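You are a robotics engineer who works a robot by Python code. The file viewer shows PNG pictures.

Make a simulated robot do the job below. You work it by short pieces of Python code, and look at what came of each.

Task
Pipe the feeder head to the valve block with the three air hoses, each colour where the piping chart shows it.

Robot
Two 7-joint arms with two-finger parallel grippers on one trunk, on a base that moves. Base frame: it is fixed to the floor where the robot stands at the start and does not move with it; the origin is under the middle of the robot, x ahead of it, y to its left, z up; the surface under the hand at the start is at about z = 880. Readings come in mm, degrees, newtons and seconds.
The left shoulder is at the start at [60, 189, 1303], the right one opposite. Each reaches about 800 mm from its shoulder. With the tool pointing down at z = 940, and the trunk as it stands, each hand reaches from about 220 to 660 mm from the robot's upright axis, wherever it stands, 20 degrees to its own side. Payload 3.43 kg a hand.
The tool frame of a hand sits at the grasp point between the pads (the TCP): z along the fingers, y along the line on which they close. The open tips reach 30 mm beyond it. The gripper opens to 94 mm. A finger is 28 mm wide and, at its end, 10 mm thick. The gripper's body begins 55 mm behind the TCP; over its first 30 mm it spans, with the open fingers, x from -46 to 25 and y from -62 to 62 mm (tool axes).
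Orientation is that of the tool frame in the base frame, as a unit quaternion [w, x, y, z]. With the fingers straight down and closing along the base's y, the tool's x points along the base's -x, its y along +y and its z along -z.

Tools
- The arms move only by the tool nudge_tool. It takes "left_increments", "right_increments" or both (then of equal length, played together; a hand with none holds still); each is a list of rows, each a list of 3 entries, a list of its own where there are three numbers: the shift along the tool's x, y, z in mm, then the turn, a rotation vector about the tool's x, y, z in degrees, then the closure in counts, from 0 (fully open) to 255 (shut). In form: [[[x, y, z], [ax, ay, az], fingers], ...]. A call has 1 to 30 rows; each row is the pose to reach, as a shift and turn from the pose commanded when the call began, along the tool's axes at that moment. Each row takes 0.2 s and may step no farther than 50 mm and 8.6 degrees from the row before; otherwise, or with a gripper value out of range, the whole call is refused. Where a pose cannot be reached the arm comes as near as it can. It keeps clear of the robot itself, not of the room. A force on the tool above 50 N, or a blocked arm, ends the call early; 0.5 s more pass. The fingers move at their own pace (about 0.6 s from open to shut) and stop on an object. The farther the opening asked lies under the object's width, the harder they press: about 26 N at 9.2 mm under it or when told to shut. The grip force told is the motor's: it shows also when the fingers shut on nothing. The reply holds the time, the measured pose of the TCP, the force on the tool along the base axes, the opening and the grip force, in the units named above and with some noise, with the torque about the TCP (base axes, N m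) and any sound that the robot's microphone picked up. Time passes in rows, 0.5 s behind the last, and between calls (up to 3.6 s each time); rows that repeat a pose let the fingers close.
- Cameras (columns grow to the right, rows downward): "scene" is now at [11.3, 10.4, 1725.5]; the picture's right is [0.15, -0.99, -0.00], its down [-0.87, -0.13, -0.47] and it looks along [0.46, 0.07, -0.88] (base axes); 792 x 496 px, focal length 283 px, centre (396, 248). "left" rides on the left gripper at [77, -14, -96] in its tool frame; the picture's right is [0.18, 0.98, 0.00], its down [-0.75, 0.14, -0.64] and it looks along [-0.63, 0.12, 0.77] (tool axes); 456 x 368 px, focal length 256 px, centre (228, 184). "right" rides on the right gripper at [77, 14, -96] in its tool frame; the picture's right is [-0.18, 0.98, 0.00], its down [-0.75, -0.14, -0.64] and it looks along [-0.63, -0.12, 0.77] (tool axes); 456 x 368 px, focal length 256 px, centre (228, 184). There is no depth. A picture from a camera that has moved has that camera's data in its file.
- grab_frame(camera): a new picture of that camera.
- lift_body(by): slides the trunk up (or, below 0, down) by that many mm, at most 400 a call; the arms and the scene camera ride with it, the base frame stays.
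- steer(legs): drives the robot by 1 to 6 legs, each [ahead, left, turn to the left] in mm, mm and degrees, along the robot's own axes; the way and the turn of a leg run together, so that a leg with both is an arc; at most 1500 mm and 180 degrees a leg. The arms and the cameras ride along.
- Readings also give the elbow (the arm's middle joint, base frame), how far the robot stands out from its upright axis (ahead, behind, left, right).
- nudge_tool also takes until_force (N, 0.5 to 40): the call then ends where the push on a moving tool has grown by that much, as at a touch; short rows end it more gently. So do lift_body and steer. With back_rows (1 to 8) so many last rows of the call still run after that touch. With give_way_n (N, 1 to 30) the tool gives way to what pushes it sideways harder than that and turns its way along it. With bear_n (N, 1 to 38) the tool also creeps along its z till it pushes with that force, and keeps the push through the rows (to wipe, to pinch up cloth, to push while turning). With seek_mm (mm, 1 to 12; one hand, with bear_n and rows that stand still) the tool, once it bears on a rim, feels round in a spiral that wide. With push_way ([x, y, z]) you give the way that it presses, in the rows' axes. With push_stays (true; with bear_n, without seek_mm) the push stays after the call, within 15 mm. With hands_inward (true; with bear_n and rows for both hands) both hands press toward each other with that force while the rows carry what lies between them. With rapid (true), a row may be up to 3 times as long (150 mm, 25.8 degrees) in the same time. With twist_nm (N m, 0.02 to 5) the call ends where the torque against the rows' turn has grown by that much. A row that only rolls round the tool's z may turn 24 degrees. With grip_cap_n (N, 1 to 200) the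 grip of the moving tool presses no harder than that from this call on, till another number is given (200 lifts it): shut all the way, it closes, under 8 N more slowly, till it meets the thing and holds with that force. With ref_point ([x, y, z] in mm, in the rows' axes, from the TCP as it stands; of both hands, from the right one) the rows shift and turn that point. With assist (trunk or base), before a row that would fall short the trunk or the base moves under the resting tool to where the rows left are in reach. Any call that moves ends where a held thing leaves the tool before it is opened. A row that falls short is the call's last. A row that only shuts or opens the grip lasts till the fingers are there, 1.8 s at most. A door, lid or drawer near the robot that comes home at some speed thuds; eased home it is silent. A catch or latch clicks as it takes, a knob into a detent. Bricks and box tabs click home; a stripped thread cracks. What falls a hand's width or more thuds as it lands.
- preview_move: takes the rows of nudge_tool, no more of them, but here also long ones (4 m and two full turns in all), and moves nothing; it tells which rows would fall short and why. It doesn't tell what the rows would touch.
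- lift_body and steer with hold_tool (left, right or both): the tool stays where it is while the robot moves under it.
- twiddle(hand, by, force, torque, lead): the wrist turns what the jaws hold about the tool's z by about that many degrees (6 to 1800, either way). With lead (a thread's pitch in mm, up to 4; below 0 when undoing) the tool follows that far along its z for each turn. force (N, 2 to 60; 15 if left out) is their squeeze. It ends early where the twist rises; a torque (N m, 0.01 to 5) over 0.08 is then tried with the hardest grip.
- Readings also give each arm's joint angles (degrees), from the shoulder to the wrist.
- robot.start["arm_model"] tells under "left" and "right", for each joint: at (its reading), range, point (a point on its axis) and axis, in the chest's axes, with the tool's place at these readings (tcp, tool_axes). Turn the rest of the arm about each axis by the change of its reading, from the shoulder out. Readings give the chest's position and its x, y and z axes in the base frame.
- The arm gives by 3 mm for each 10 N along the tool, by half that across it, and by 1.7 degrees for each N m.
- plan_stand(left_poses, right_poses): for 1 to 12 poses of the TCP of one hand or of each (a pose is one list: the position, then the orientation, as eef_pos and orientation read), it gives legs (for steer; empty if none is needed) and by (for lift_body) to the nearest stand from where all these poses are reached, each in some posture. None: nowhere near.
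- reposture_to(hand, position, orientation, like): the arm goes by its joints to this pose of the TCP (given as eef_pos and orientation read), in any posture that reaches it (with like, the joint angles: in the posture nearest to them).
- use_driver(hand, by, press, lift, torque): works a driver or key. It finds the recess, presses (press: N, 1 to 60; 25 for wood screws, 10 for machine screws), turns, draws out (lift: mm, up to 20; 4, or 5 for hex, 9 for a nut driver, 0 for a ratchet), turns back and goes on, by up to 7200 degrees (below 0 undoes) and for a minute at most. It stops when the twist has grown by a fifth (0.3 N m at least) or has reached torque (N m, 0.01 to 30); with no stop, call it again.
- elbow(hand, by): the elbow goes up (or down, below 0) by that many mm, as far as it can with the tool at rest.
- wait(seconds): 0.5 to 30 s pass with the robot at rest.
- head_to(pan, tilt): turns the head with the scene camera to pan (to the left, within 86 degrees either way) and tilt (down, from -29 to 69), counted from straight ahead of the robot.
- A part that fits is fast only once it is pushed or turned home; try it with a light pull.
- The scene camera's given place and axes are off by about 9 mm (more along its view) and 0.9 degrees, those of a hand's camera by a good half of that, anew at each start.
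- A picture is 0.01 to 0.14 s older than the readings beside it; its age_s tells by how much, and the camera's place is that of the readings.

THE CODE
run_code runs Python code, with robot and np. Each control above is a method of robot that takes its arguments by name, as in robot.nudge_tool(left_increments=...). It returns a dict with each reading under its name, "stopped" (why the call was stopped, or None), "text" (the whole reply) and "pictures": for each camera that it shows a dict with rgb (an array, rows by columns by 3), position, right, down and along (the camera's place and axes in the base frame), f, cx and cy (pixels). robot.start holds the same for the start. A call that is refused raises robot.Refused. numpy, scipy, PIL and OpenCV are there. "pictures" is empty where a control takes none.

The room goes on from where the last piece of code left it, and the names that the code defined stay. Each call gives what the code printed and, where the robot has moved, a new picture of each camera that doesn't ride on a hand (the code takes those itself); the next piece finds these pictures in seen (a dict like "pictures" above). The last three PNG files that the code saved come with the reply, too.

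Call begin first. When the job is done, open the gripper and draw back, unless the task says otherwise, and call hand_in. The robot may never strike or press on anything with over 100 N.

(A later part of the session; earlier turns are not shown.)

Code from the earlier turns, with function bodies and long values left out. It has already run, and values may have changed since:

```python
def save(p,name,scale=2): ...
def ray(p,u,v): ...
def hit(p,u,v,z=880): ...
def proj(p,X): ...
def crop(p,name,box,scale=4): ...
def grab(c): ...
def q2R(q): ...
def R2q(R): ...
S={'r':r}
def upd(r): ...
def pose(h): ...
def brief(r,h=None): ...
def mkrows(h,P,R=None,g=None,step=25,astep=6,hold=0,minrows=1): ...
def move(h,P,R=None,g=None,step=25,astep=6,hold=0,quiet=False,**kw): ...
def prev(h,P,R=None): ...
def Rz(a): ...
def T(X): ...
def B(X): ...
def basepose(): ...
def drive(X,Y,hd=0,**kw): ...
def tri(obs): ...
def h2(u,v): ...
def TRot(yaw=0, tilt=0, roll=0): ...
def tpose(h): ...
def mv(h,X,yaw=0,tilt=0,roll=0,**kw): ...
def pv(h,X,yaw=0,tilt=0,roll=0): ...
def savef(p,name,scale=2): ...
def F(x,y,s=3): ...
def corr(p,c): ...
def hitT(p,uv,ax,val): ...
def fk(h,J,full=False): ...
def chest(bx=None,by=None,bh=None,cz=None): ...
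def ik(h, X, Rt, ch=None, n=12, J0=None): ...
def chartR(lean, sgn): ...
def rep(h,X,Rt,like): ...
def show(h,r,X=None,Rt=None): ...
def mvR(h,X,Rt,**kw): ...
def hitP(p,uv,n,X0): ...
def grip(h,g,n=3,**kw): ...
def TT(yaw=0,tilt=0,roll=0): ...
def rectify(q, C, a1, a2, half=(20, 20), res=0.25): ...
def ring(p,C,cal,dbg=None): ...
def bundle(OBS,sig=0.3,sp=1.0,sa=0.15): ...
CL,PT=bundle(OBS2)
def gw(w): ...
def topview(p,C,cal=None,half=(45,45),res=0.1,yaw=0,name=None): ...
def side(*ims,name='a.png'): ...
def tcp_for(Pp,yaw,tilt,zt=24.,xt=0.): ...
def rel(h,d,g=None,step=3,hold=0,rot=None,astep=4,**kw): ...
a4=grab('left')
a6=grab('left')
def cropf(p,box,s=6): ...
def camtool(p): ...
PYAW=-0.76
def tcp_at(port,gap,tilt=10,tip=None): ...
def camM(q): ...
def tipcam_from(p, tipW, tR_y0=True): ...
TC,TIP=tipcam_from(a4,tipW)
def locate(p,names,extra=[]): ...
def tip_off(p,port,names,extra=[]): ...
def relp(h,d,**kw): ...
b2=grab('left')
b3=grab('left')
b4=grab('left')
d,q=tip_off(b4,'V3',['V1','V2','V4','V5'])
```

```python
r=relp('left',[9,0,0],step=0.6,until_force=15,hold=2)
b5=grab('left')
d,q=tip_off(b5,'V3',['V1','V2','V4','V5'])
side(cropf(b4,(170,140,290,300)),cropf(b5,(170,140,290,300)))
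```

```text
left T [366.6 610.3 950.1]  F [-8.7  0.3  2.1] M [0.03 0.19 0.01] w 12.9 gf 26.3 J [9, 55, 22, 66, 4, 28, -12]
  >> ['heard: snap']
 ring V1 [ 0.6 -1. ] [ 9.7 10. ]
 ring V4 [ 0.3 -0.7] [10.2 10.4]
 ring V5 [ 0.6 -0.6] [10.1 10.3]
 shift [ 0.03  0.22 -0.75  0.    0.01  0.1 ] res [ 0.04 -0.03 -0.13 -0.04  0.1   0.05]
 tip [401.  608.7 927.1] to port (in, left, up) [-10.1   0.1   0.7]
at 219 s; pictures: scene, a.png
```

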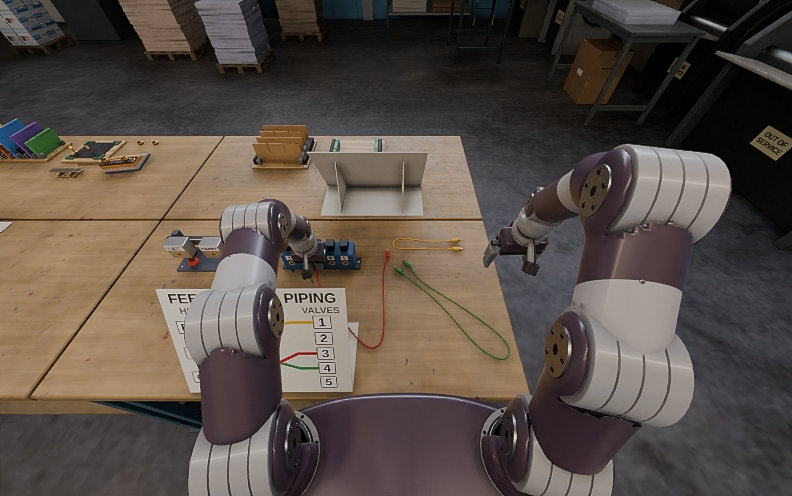

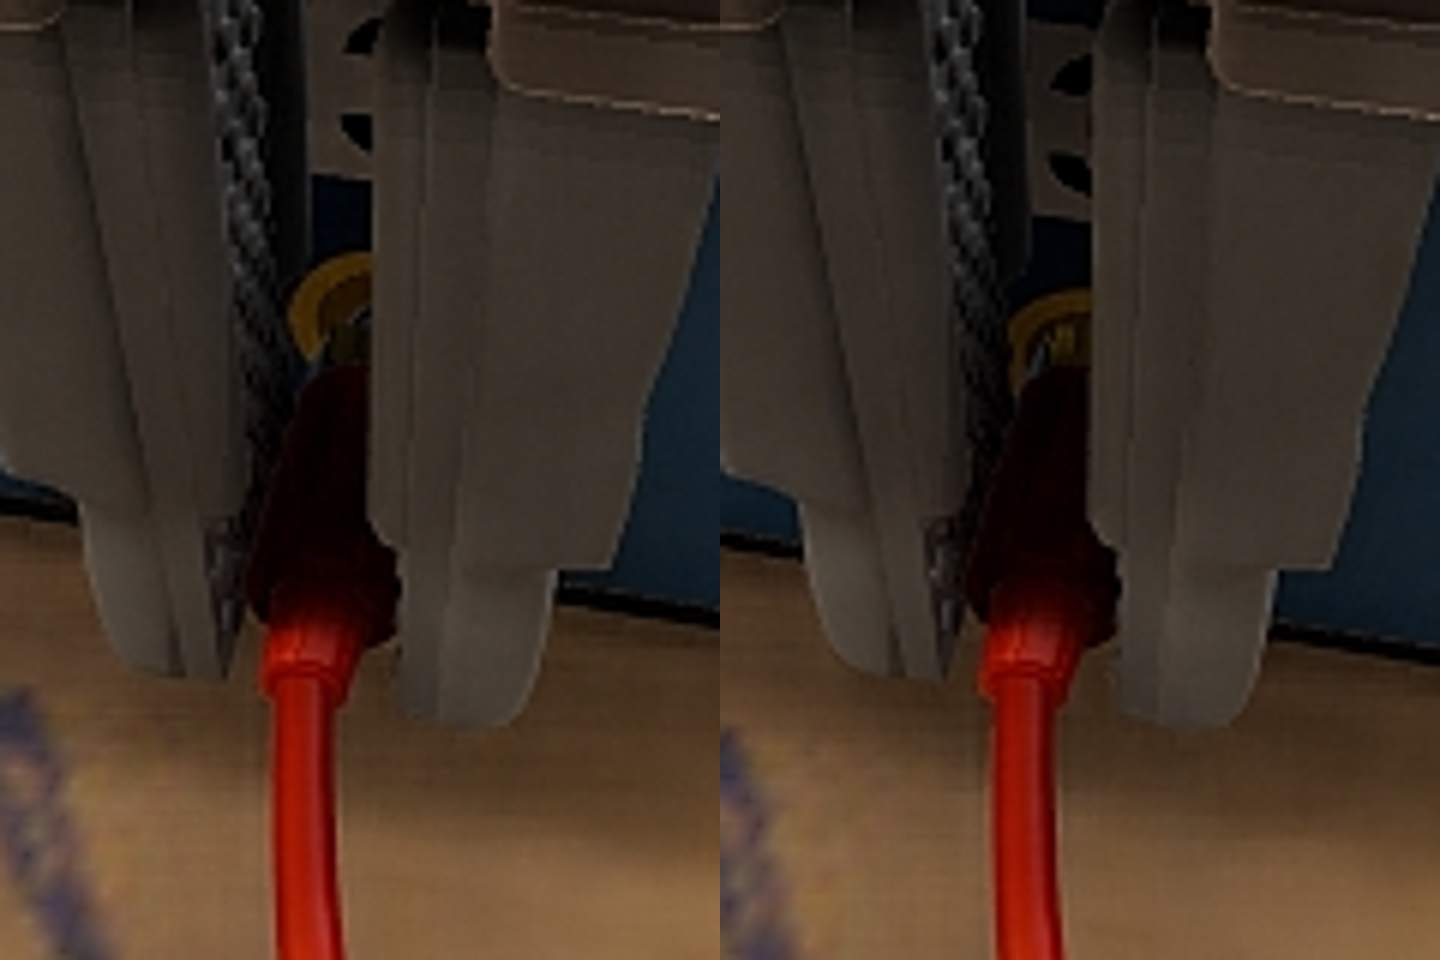

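```python
r=relp('left',[1.2,0,0],step=0.4,hold=3)
d,q=tip_off(grab('left'),'V3',['V1','V4','V5'])
r=relp('left',[-3.5,0,0],step=0.7,hold=3)
r=relp('left',[-1.0,0,0],step=0.5,hold=3)
d,q=tip_off(grab('left'),'V3',['V1','V4','V5'])
```

```text
left T [366.6 610.3 950.1]  F [-8.7  0.7  1.6] M [0.02 0.17 0.01] w 12.9 gf 26.8 J [9, 55, 22, 66, 4, 28, -12]
 ring V1 [ 0.6 -1. ] [ 9.8 10. ]
 ring V4 [ 0.4 -0.7] [10.2 10.4]
 ring V5 [ 0.6 -0.6] [10.1 10.3]
 shift [ 0.07  0.25 -0.79  0.    0.01  0.1 ] res [ 0.04 -0.03 -0.13 -0.02  0.1   0.04]
 tip [401.  608.7 927.1] to port (in, left, up) [-10.1   0.1   0.7]
left T [366.5 610.3 949.9]  F [-2.8 -1.8 -0.3] M [-0.04  0.05 -0.06] w 12.9 gf 26.0 J [9, 55, 22, 66, 4, 27, -13]
left T [366.5 610.2 949.9]  F [-0.3 -0.4 -0.2] M [-0.01  0.02 -0.01] w 12.9 gf 26.1 J [9, 55, 22, 67, 4, 26, -13]
 ring V1 [-0.2 -0.9] [ 9.7 10. ]
 ring V4 [-0.9 -0.6] [10.1 10.4]
 ring V5 [-1.  -0.5] [10.  10.2]
 shift [-0.37 -0.79 -0.28 -0.04  0.01  0.06] res [ 0.03 -0.04 -0.08 -0.02  0.05  0.04]
 tip [401.1 608.7 927.1] to port (in, left, up) [-10.2   0.1   0.7]
at 224 s; pictures: scene
```

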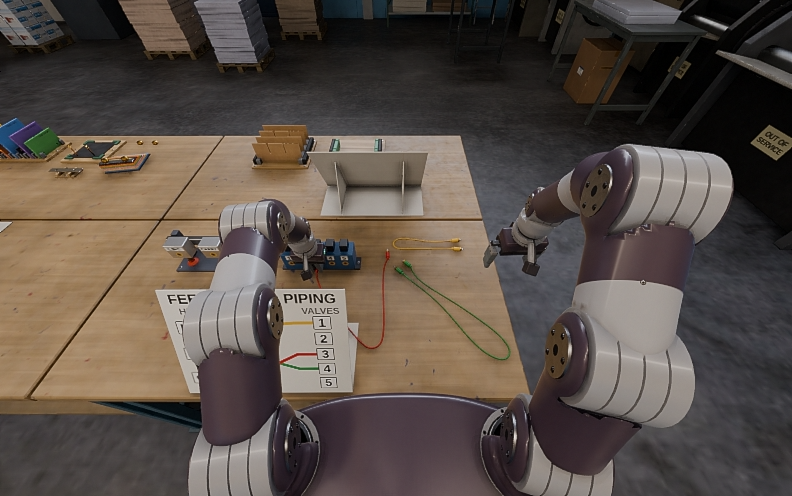

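```python
r=relp('left',[-1.3,0,0],step=0.5,hold=3)
d,q=tip_off(grab('left'),'V3',['V1','V4','V5'])
r=relp('left',[1.2,0,0],step=0.6,hold=2)
grip('left',gw(32))
relp('left',[-4,0,35],step=4)
b6=grab('left'); savef(b6,'a.png',3)
mv('left',[350,560,1060],0,10)
b7=grab('left'); savef(b7,'b.png',3)
```

```text
left T [366.4 610.2 949.8]  F [ 2.4 -0.3 -0.2] M [-0.   -0.02  0.04] w 12.9 gf 26.2 J [9, 54, 22, 67, 4, 26, -13]
 ring V1 [-1.7  1.7] [ 9.9 10.1]
 ring V4 [-0.6  2.2] [10.3 10.5]
 ring V5 [-0.1  2.4] [10.2 10.4]
 shift [ 0.92 -0.86  1.06 -0.11 -0.03  0.07] res [ 0.   -0.06 -0.   -0.01 -0.02  0.08]
 tip [401.1 608.6 927.1] to port (in, left, up) [-10.2   0.1   0.7]
left T [366.4 610.2 949.8]  F [ 2.6  0.1 -0.2] M [ 0.02 -0.06 -0.03] w 12.9 gf 25.4 J [9, 54, 23, 67, 4, 26, -13]
left T [365.5 611.2 949.1]  F [ 0.6 -0.1  0.1] M [0.03 0.01 0.01] w 32.0 gf 0.1 J [9, 54, 22, 67, 4, 26, -13]
left T [362.  610.9 985.6]  F [-0.7  0.1 -0.2] M [0.   0.   0.03] w 32.0 gf 0.0 J [9, 49, 22, 70, 4, 28, -13]
left T [ 350.8  559.1 1060.1] err [ 0.8 -0.9  0.1] aerr [ 0.2  0.  -0.2] F [ 0.5 -0.1 -0.8] w 32.0 gf 0.1 J [3, 37, 22, 78, 1, 34, -4]
at 231 s; pictures: scene, a.png, b.png
```

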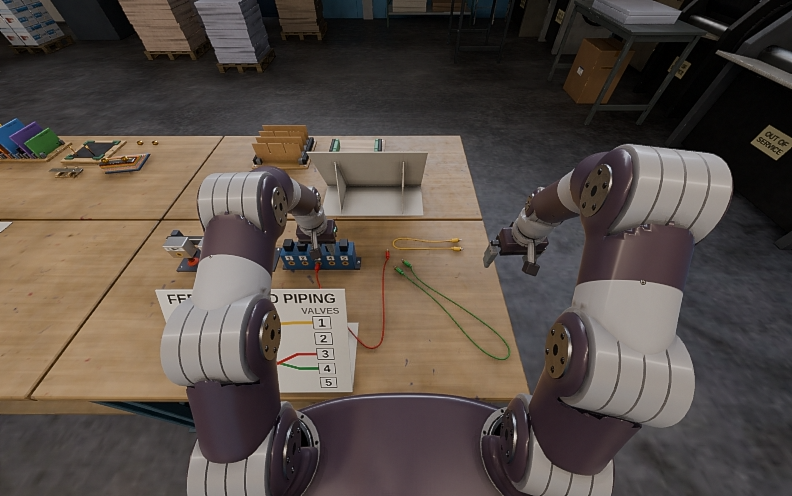

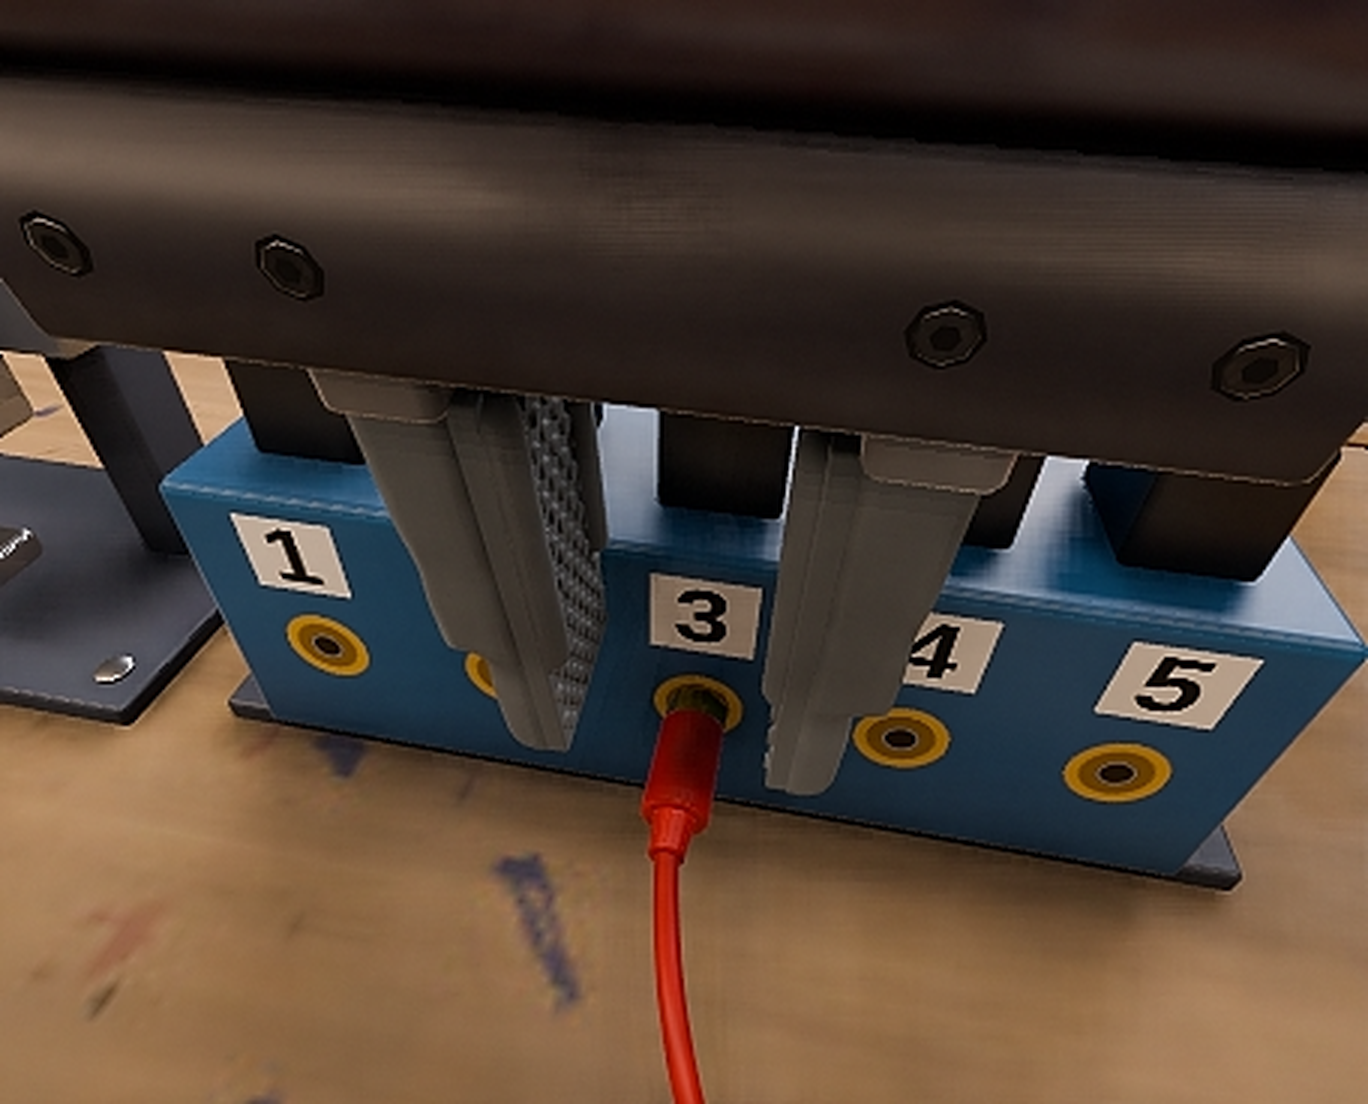

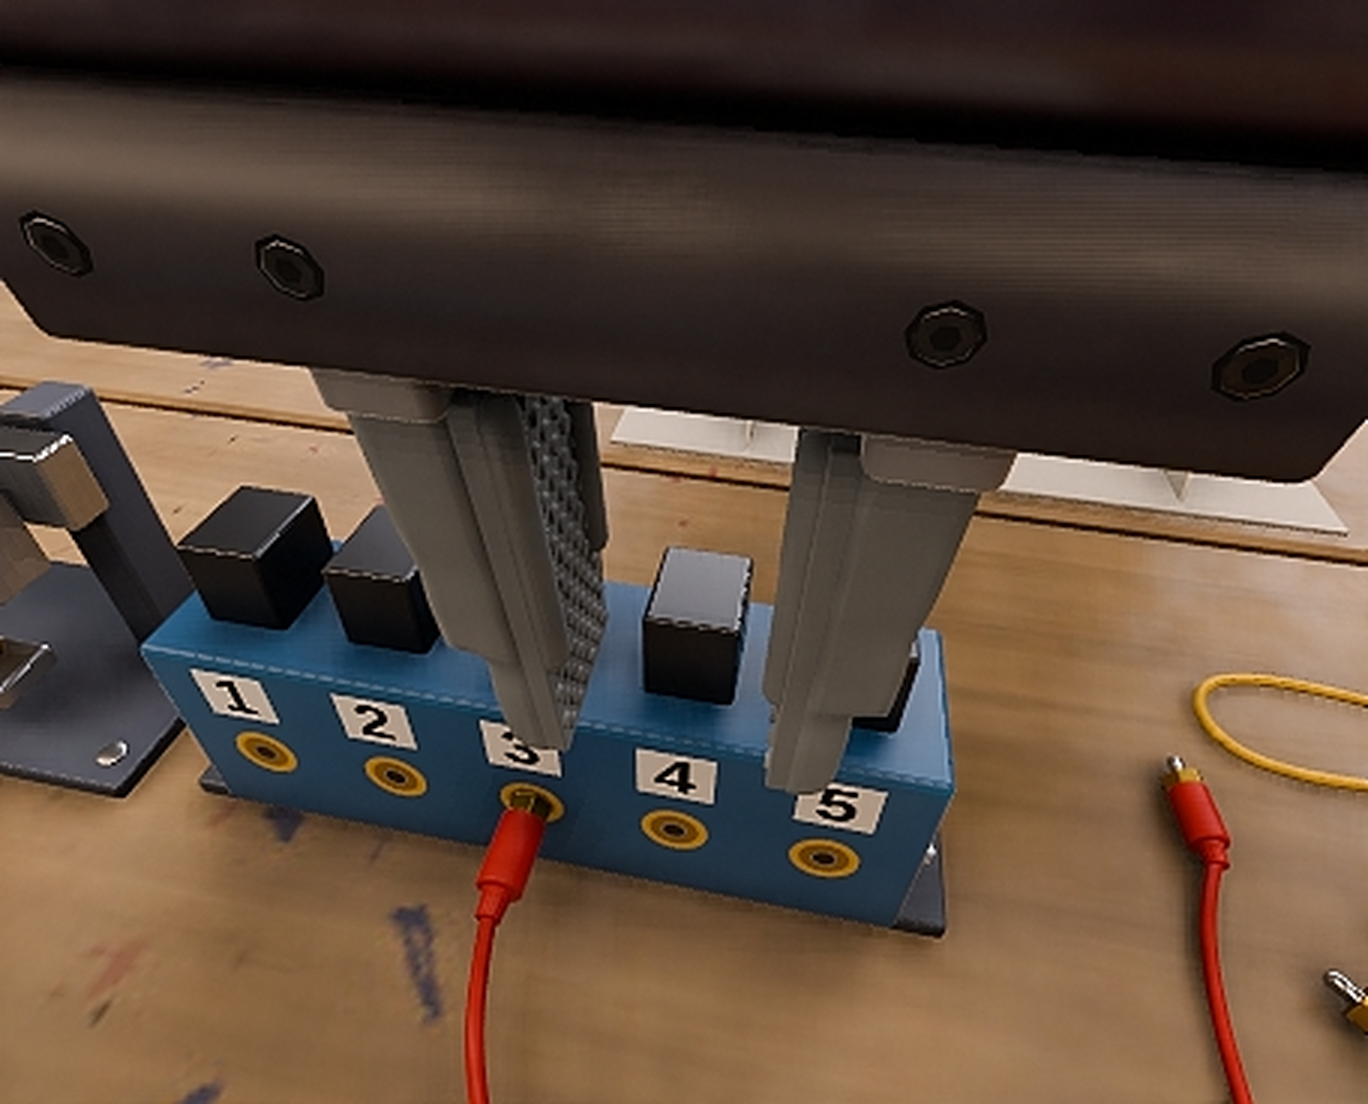

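```python
tp4,tR4=camtool(a4); print('a4 cam z',T(corr(a4,CL)['position']))
Xp=tcp_for([450,380,889],0,12)
mv('left',[420,385,1060],0,12)
mv('left',Xp+[0,0,22],0,12,g=gw(31),hold=2,step=12)
c1=grab('left'); savef(c1,'a.png',3)
topview(c1,[450,380,889],name='b.png')
print(T(S['r']['left_elbow']),S['r']['chest position'])
```

```text
a4 cam z [363.97796081 406.24024282 993.59008539]
left T [ 420.3  384.6 1059.7] err [ 0.3 -0.4 -0.3] aerr [0.  0.1 0.5] F [ 0.6 -0.7 -0.2] w 32.0 gf 0.2 J [-16, 58, 10, 53, -4, 48, 19]
left T [446.  381.6 933.5] err [ 1.   1.6 -1. ] aerr [ 0.1 -0.   0. ] F [ 0.5 -0.4 -0.1] w 31.2 gf 0.0 J [-16, 84, 4, 32, -4, 48, 18]
[ 159.83090842  449.27511696 1243.9       ] [821.0, 438.4, 1254.1]
at 236 s; pictures: scene, a.png, b.png
```

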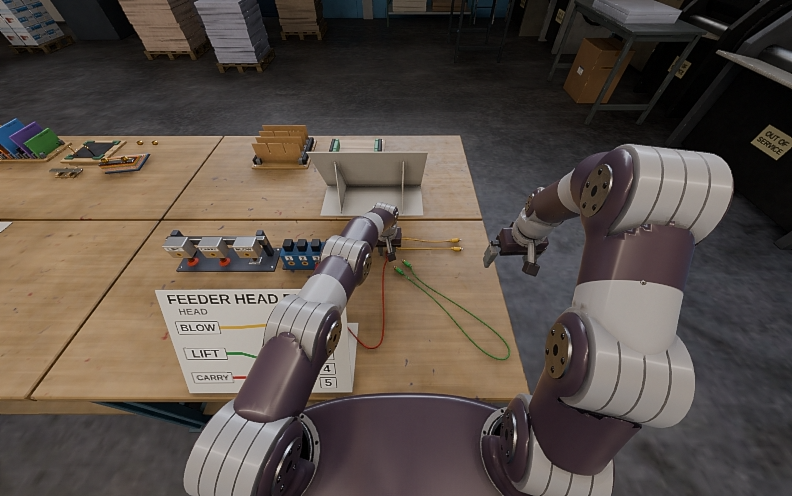

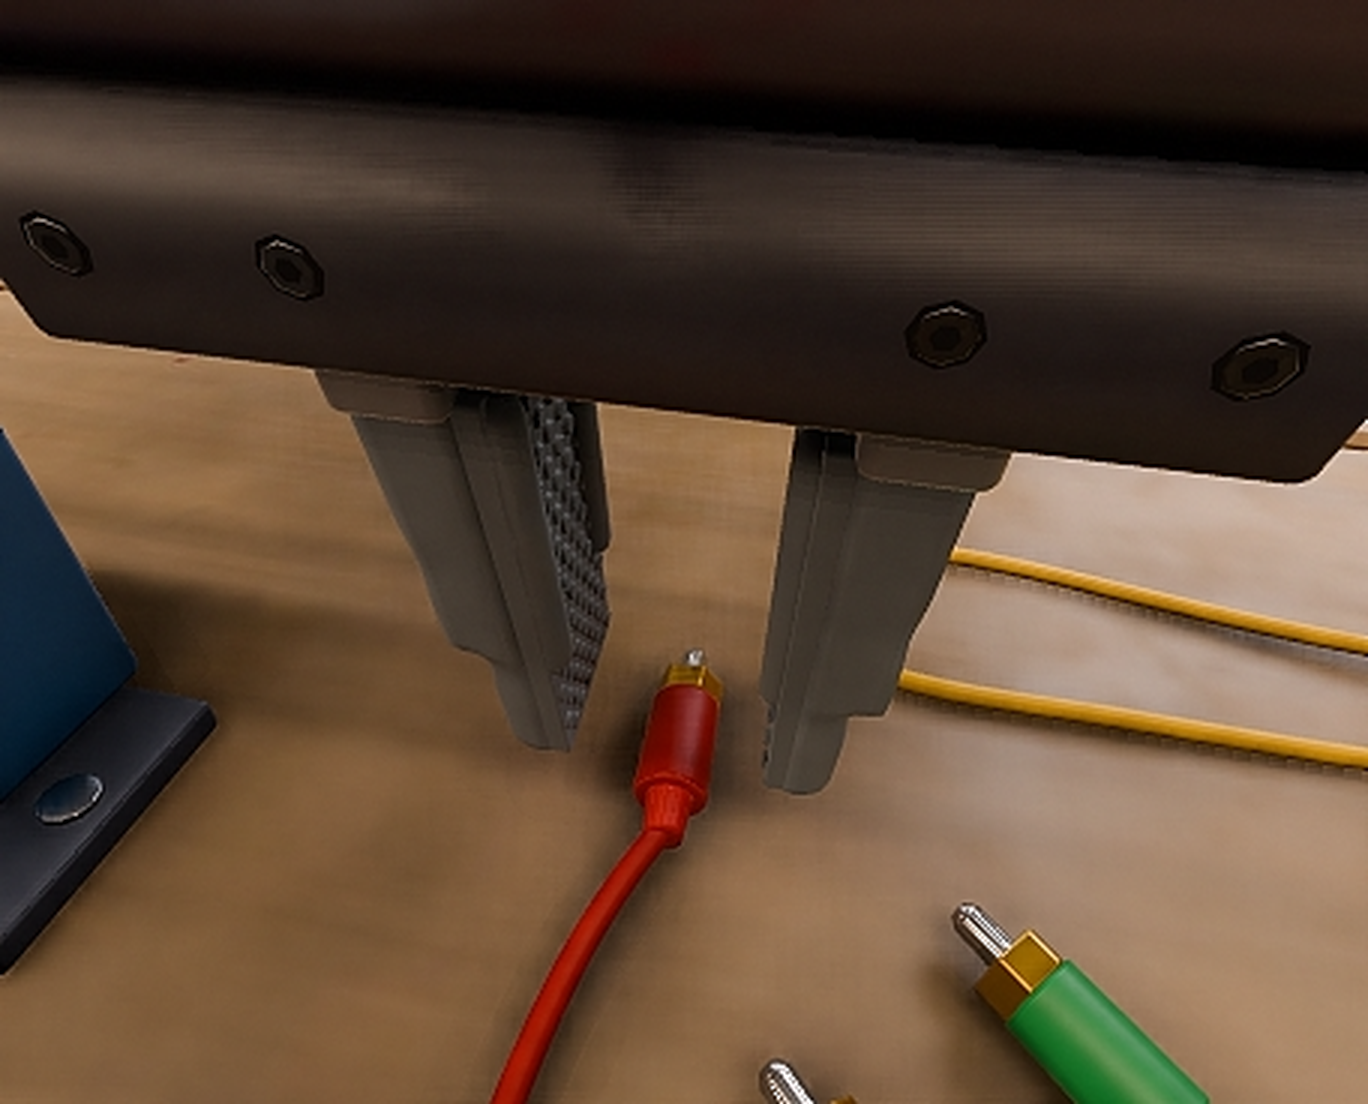

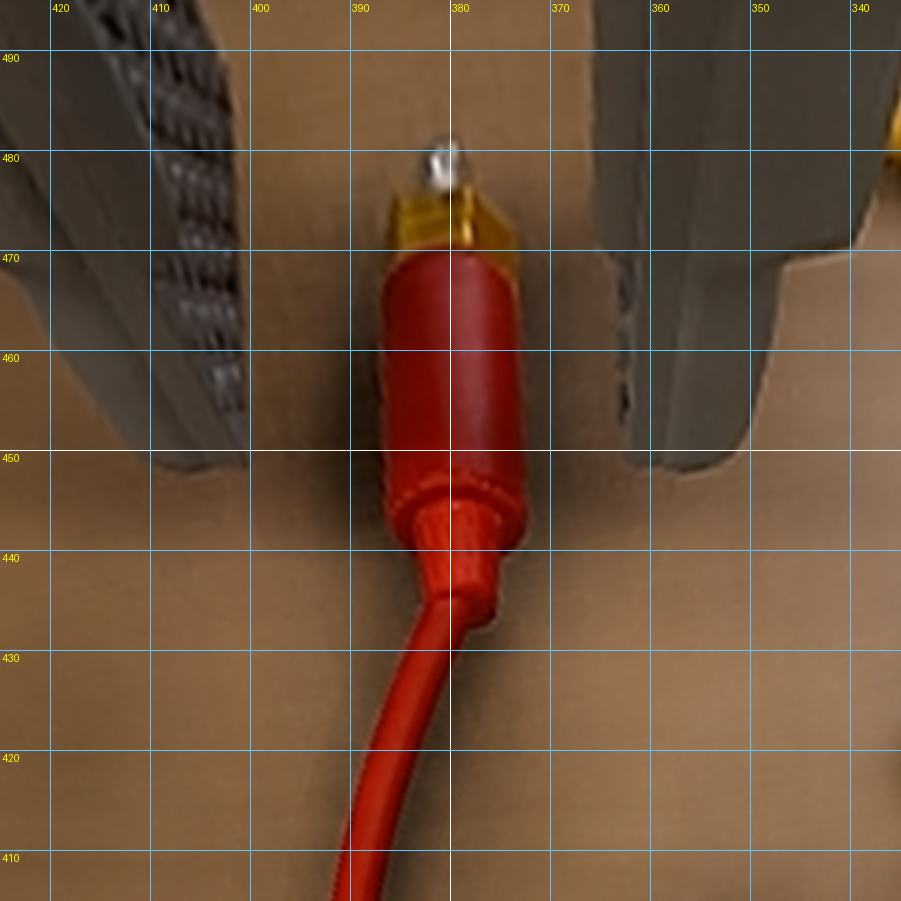

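```python
def touch_grip(dxy=(0,0),h='left',down=13):
    rel(h,[dxy[0],dxy[1],-down],step=3,until_force=3)
    r=rel(h,[0,0,-14],step=1,until_force=3)
    assert r['stopped'],'no touch'
    rel(h,[0,0,0.4])
    pa=grab(h); print('elbow',T(S['r'][h+'_elbow']).round())
    grip(h,gw(18)); r=grip(h,255,n=4)
    pb=grab(h)
    return pa,pb
c2,c3=touch_grip((0,-1.3))
rel('left',[0,0,30],step=4)
c4=grab('left')
side(cropf(c2,(170,140,290,300),5),cropf(c3,(170,140,290,300),5),cropf(c4,(170,140,290,300),5))
for p in (c2,c3): print(T(corr(p,CL)['position']),camtool(p)[0])
```

```text
left T [445.4 380.  921.5]  F [ 0.5 -0.4 -0.4] M [-0.02  0.01  0.01] w 31.2 gf 0.1 J [-16, 88, 2, 29, -4, 49, 18]
left T [446.2 380.3 911.6]  F [-0.7  0.   0.9] M [ 0.01 -0.02 -0.04] w 31.2 gf 0.0 J [-16, 91, 1, 28, -4, 50, 18]
STOPPED stopped in row 11 (left hand): the force on the tool changed by as much as was asked; the commanded pose now lies on the row's line, as far along as the tool got
  >> ["stopped in row 11 (left hand): the force on the tool changed by as much as was asked; the commanded pose now lies on the row's line, as far along as the tool got"]
left T [446.2 380.3 911.6]  F [0.1 0.5 0.7] M [0.03 0.02 0.02] w 31.2 gf 0.1 J [-16, 91, 1, 28, -4, 50, 18]
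elbow [ 157.  453. 1217.]
left T [446.1 380.5 912.8]  F [ 0.1 -0.1 -0.1] M [0.01 0.   0.04] w 18.3 gf 0.0 J [-16, 90, 1, 28, -4, 50, 18]
left T [445.6 380.4 912.8]  F [-0.1 -0.1  0.4] M [-0.01 -0.02 -0.03] w 12.7 gf 25.6 J [-16, 90, 1, 28, -4, 49, 18]
left T [444.9 380.2 942.1]  F [ 0.3  0.8 -1.1] M [ 0.03 -0.    0.01] w 12.7 gf 26.1 J [-16, 83, 4, 33, -4, 48, 18]
[361.83896646 365.60828332 990.09782056] [445.99358513 378.87513386 912.49486107]
[361.20618917 365.65476065 991.28791126] [445.29657302 378.6124555  913.56317918]
at 245 s; pictures: scene, a.png
```

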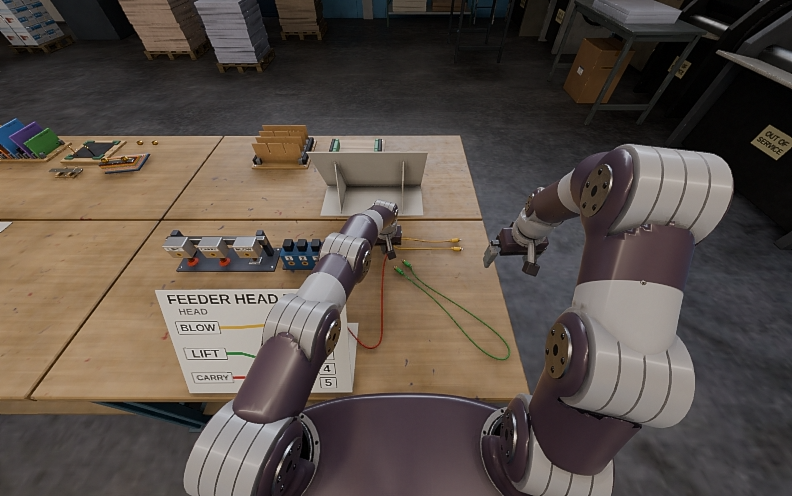

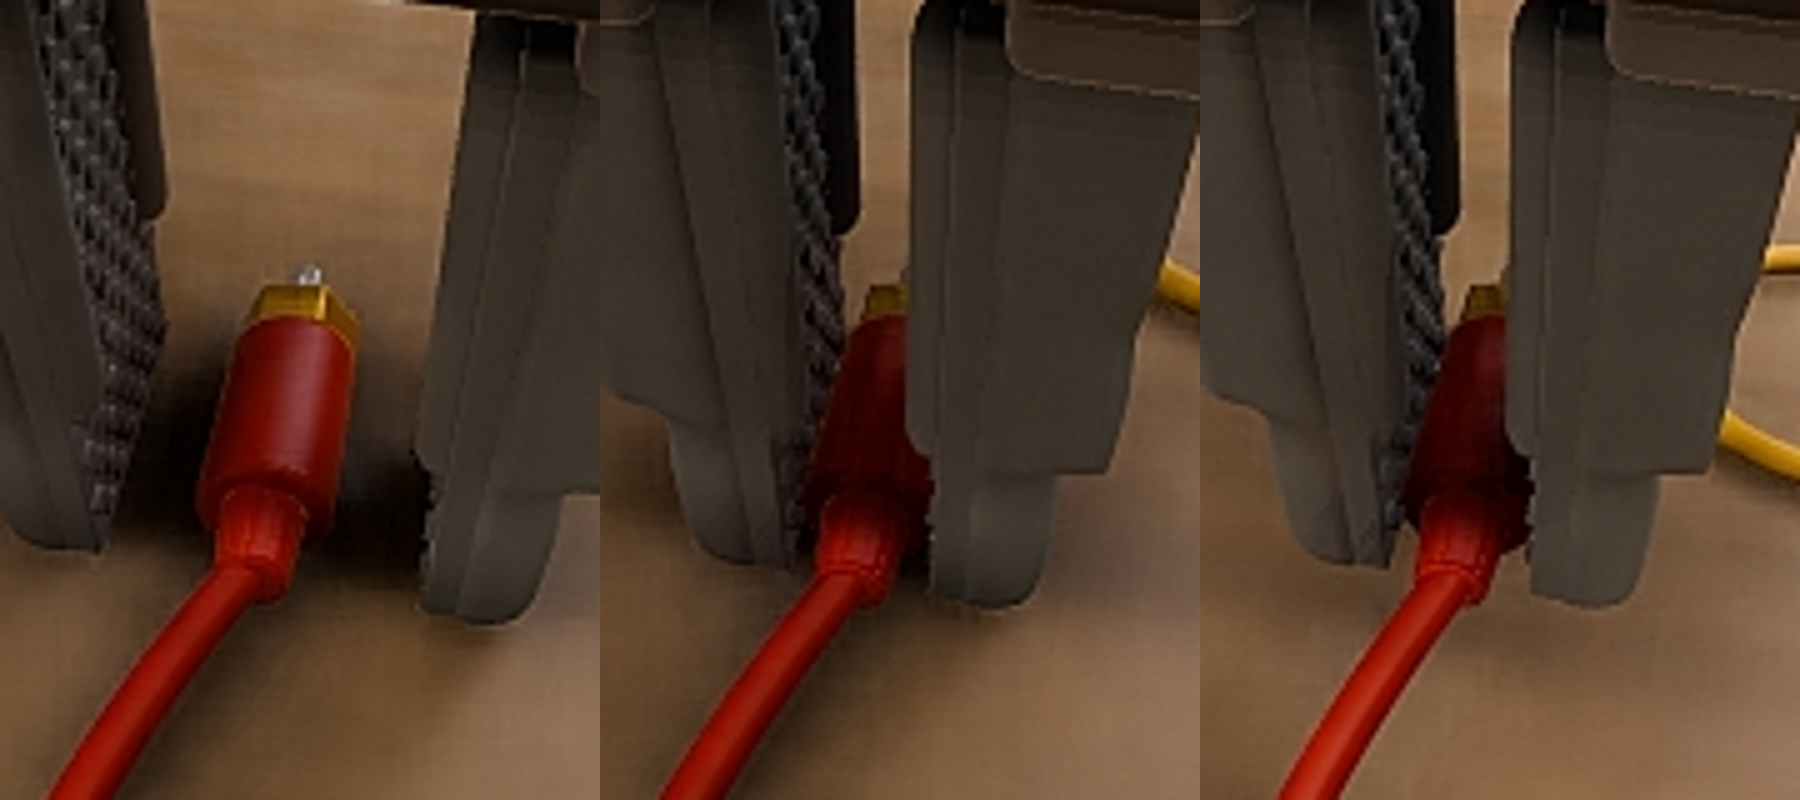

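```python
def FC(x,y,box=(170,140),s=5): return (456-(box[0]+x/s),368-(box[1]+y/s))
def set_tip(p,uv,tilt):
    global TC,TIP,TILT
    tp,tR=camtool(p)
    ztouch=911.3+ (30*np.cos(np.radians(tilt))+14*np.sin(np.radians(tilt)))-31.97+0.3
    zpl=889+(tp[2]-ztouch)*0.7
    w=hitT(corr(p,CL),uv,2,zpl); TC,TIP=tipcam_from(p,w); TILT=tilt
    print('tool z',tp[2].round(1),'expected',round(ztouch,1),'tip',w.round(1),'TIP',TIP.round(1),'TC',TC.round(1))
set_tip(c2,FC(310,267),12)
r=mv('left',[400,390,1060],0,12,step=10,until_force=4)
if not r['stopped']: r=mv('left',[335,450,1110],0,12,step=10,until_force=4)
d1=grab('left'); savef(d1,'a.png',2)
if not r['stopped']: r=mv('left',[330,620,1110],0,12,step=10,until_force=4)
d2=grab('left'); savef(d2,'b.png',2)
```

```text
tool z 912.5 expected 911.9 tip [479.4 381.  889.4] TIP [-27.9   0.   29.4] TC [ -4.5  -6.  155.1]
left T [ 400.1  389.6 1060.1] err [ 0.1 -0.4  0.1] aerr [0.  0.1 0. ] F [ 0.3 -0.3 -1. ] w 12.7 gf 25.7 J [-16, 51, 15, 59, -5, 44, 20]
left T [ 336.6  449.1 1108.7] err [ 1.6 -0.9 -1.3] aerr [-0.   0.  -0.1] F [-0.6 -0.3  0.1] w 12.7 gf 25.9 J [-12, 29, 22, 81, -4, 36, 14]
left T [ 330.3  620.9 1112.1] err [0.3 0.9 2.1] aerr [ 0.  -0.   0.2] F [ 0.4 -0.6  0.2] w 12.7 gf 25.7 J [11, 27, 23, 82, 4, 36, -14]
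at 263 s; pictures: scene, a.png, b.png
```

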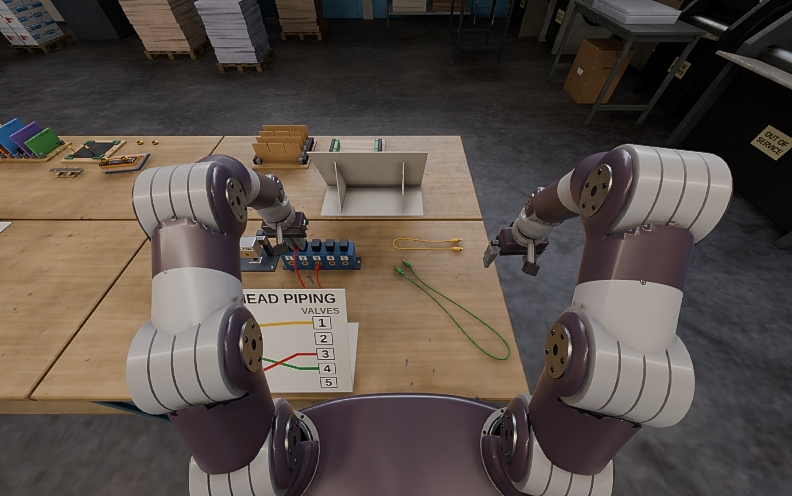

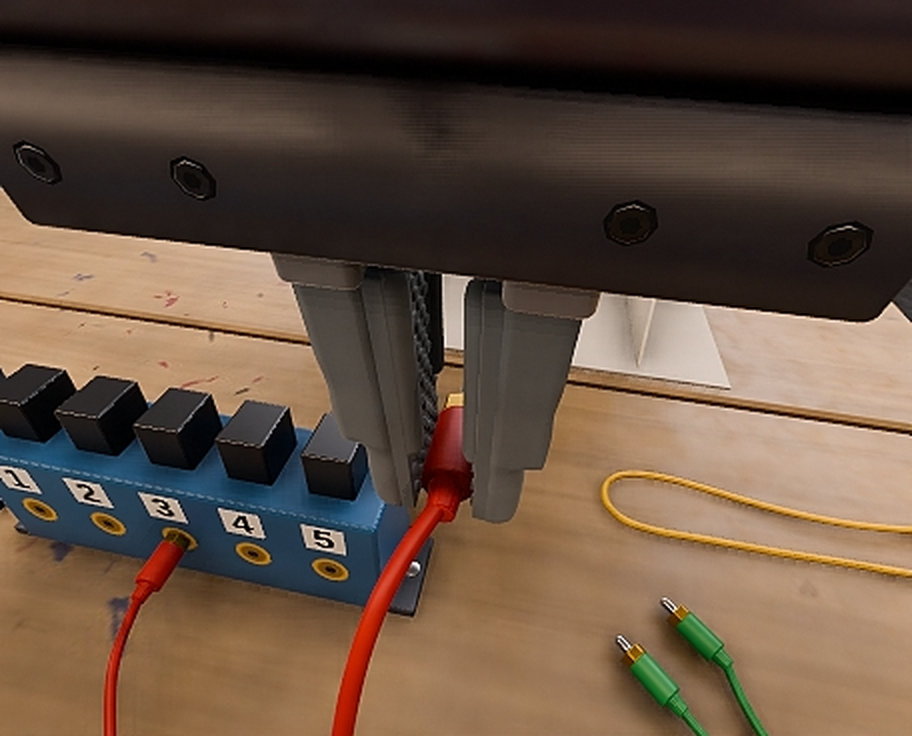

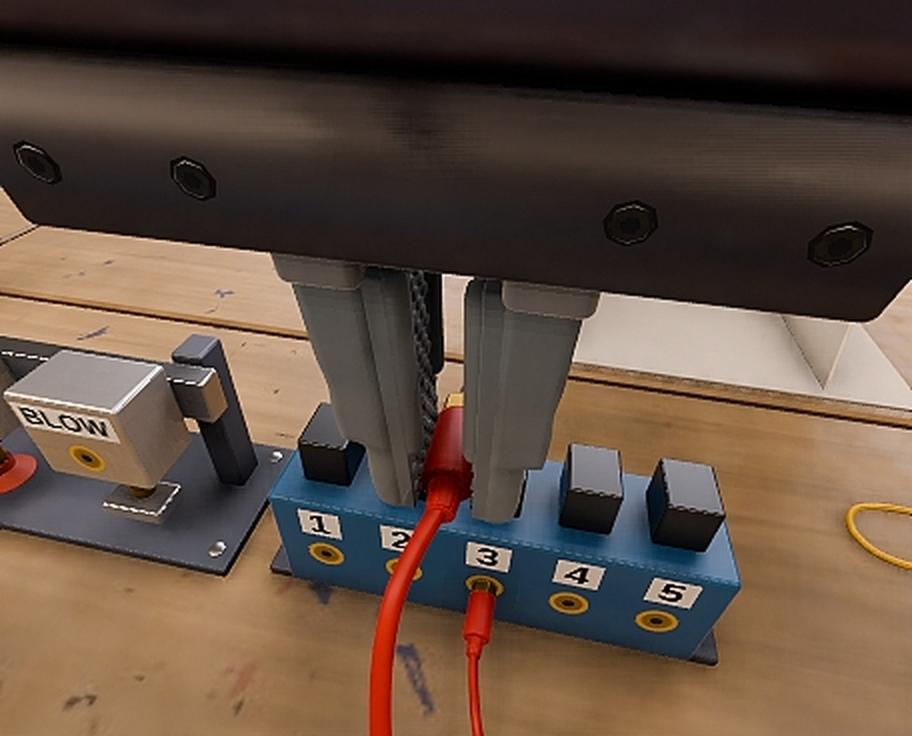

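```python
mv('right',[290,200,1130],yaw=50,tilt=15)
mv('right',[290,300,1080],yaw=85,tilt=25)
e1=grab('right'); savef(e1,'a.png',3)
```

```text
right T [ 291.5  199.1 1130.4] err [ 1.5 -0.9  0.4] aerr [-0.1 -0.1  0.1] F [ 0.1 -0.6 -0.2] w 94.3 gf 0.0 J [0, 23, 16, 98, 20, 35, -66]
right T [ 289.   301.6 1079.5] err [-1.   1.6 -0.5] aerr [0.1 0.2 0. ] F [-0.5  0.1 -0.5] w 94.3 gf 0.0 J [-7, 32, 22, 87, 40, 40, -109]
at 268 s; pictures: scene, a.png
```

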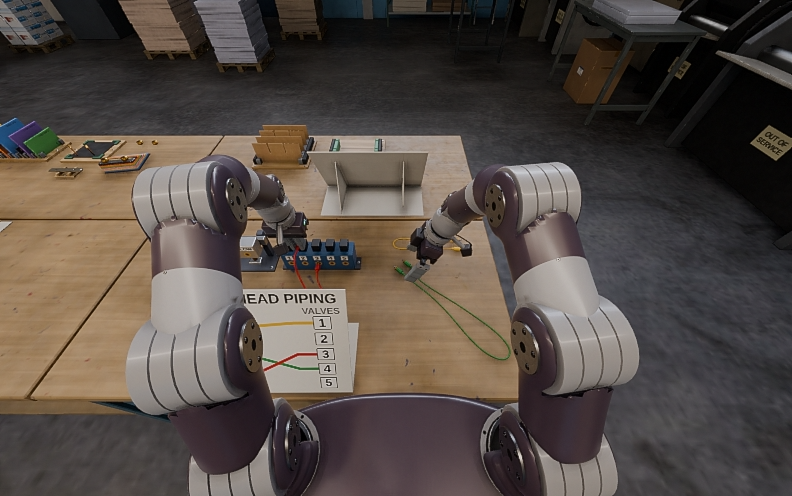

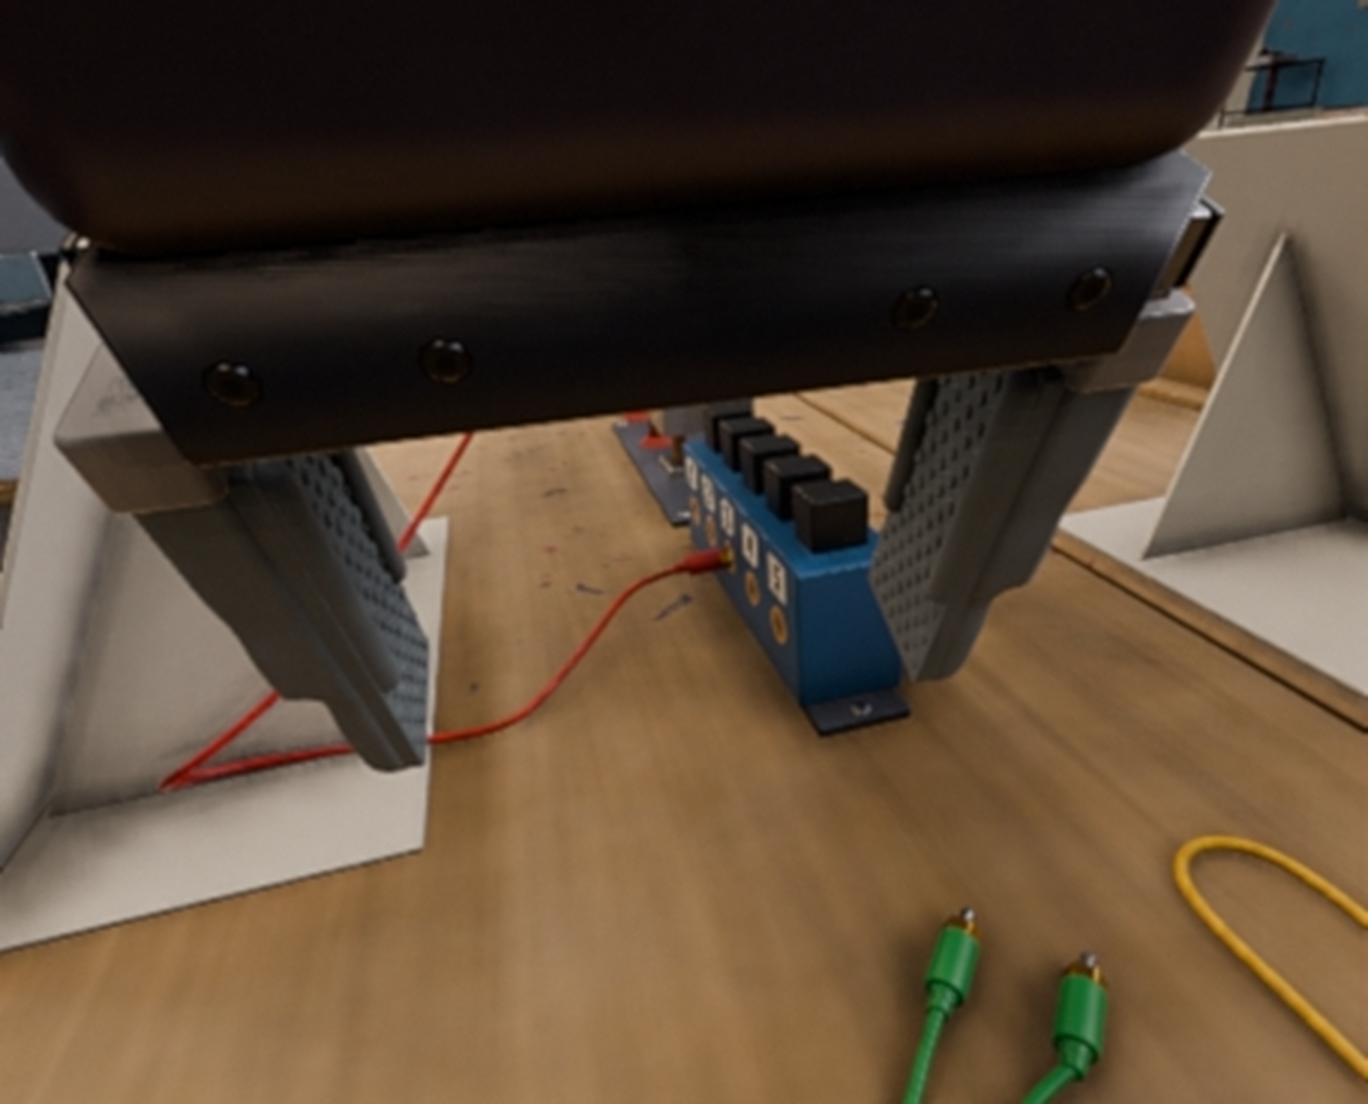

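```python
r=mv('left',[380,640,1200],0,12,step=8,until_force=2.5)
e2=grab('right'); savef(e2,'a.png',2)
if not r['stopped']: r=mv('left',[350,790,1170],0,12,step=8,until_force=2.5)
e3=grab('right'); savef(e3,'b.png',2)
```

```text
left T [ 380.7  638.4 1200. ] err [ 0.7 -1.6  0. ] aerr [-0.  -0.4 -0.4] F [ 0.2  0.7 -0.3] w 12.7 gf 26.2 J [12, 34, 12, 67, 3, 55, -14]
left T [ 348.3  791.  1170.5] err [-1.7  1.   0.5] aerr [-0.2  0.2  0.2] F [0.1 0.1 0.1] w 12.7 gf 26.0 J [29, 42, 11, 61, 7, 56, -32]
at 280 s; pictures: scene, a.png, b.png
```

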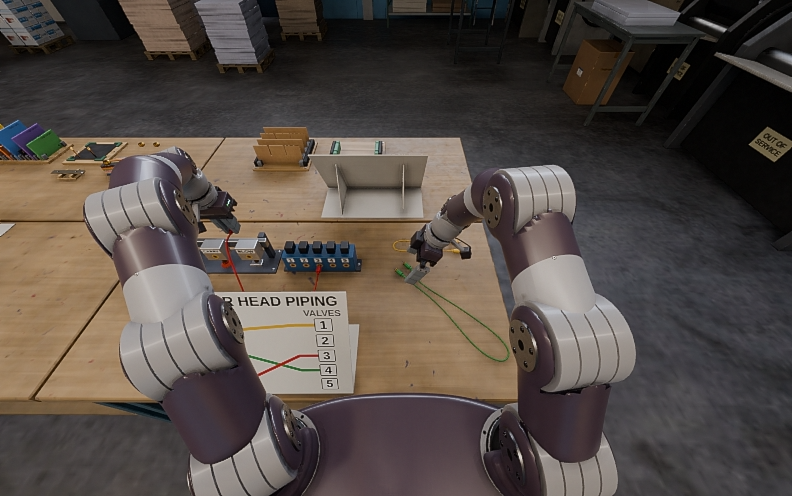

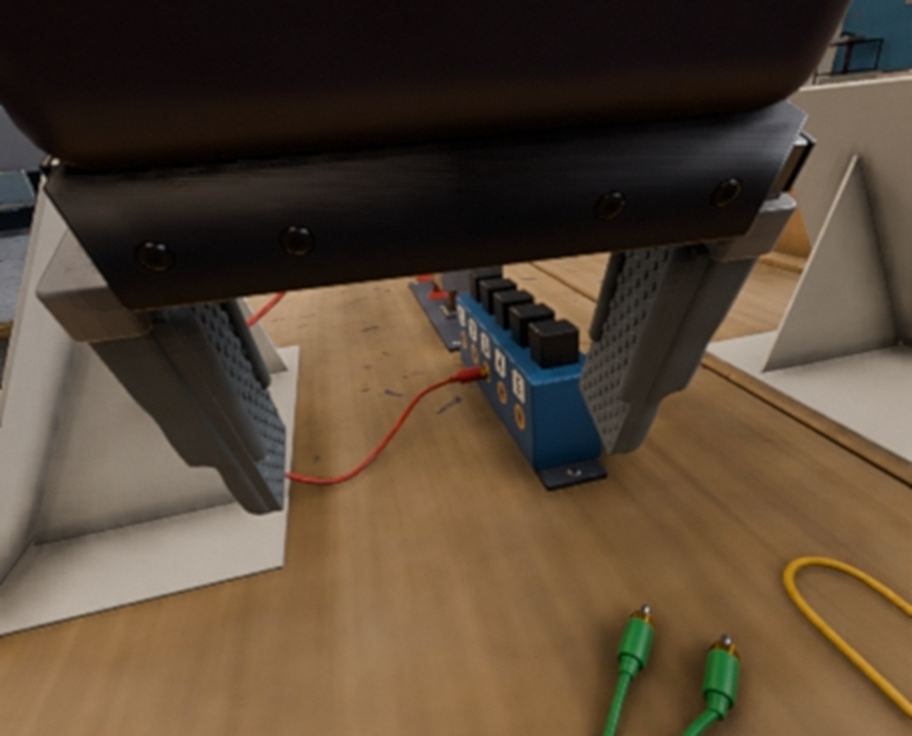

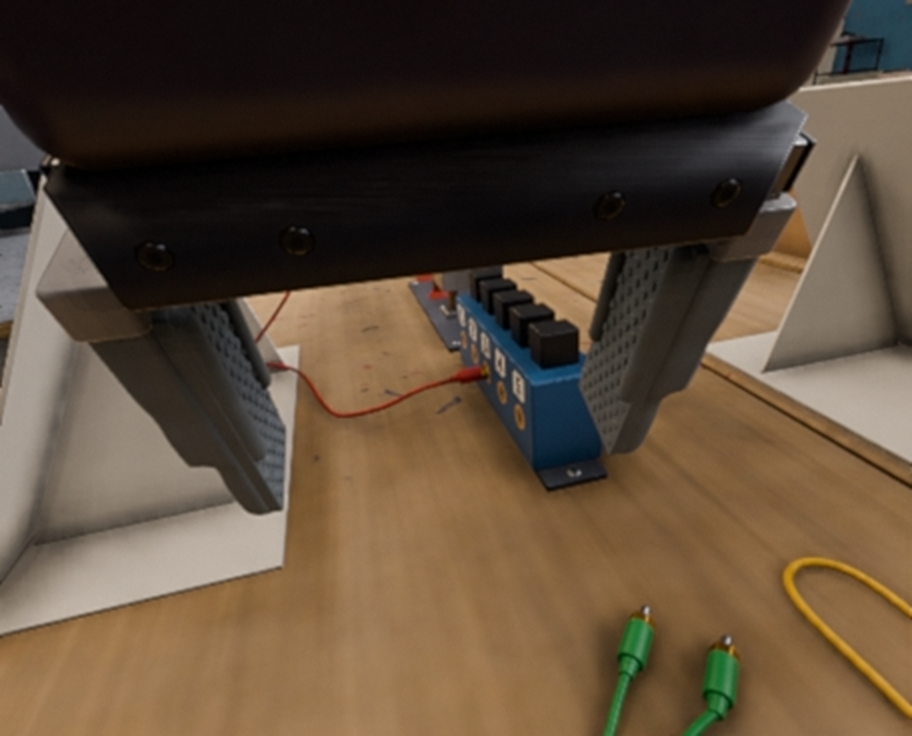

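```python
mv('right',[250,0,1120],yaw=70,tilt=20)
mv('left',[335,790,1150],0,12,step=8)
r=drive(-215,700,hold_tool='left'); show('left',r)
if not r['stopped']:
    r=mv('left',[325,939,1100],PYAW,12,step=8,until_force=2.5)
f1=grab('left'); savef(f1,'a.png',2)
e4=grab('right'); savef(e4,'b.png',2)
```

```text
right T [ 2.4780e+02 -7.0000e-01  1.1177e+03] err [-2.2 -0.7 -2.3] aerr [-0.2 -0.1 -0.3] F [ 0.   0.  -0.2] w 94.3 gf 0.0 J [32, 28, 21, 86, 26, 51, -119]
left T [ 334.7  788.3 1147.4] err [-0.3 -1.7 -2.6] aerr [0.5 0.1 0.1] F [ 0.2 -0.4 -0.4] w 12.7 gf 25.6 J [30, 41, 14, 65, 7, 50, -34]
base [-218.8  698.4    0. ] None [586.0, 265.0, 266.0, 476.0]
left T [ 335.5  783.5 1147. ]  F [-0.2 -0.1  0.2] M [-0.    0.01 -0.01] w 12.7 gf 26.2 J [-13, 30, 20, 78, -4, 41, 15]
left T [ 325.2  940.4 1101.3] err [0.2 1.4 1.3] aerr [ 0.1 -0.   0.1] F [ 0.3 -0.1 -0.7] w 12.7 gf 26.0 J [7, 30, 24, 82, 3, 32, -10]
at 299 s; pictures: scene, a.png, b.png
```

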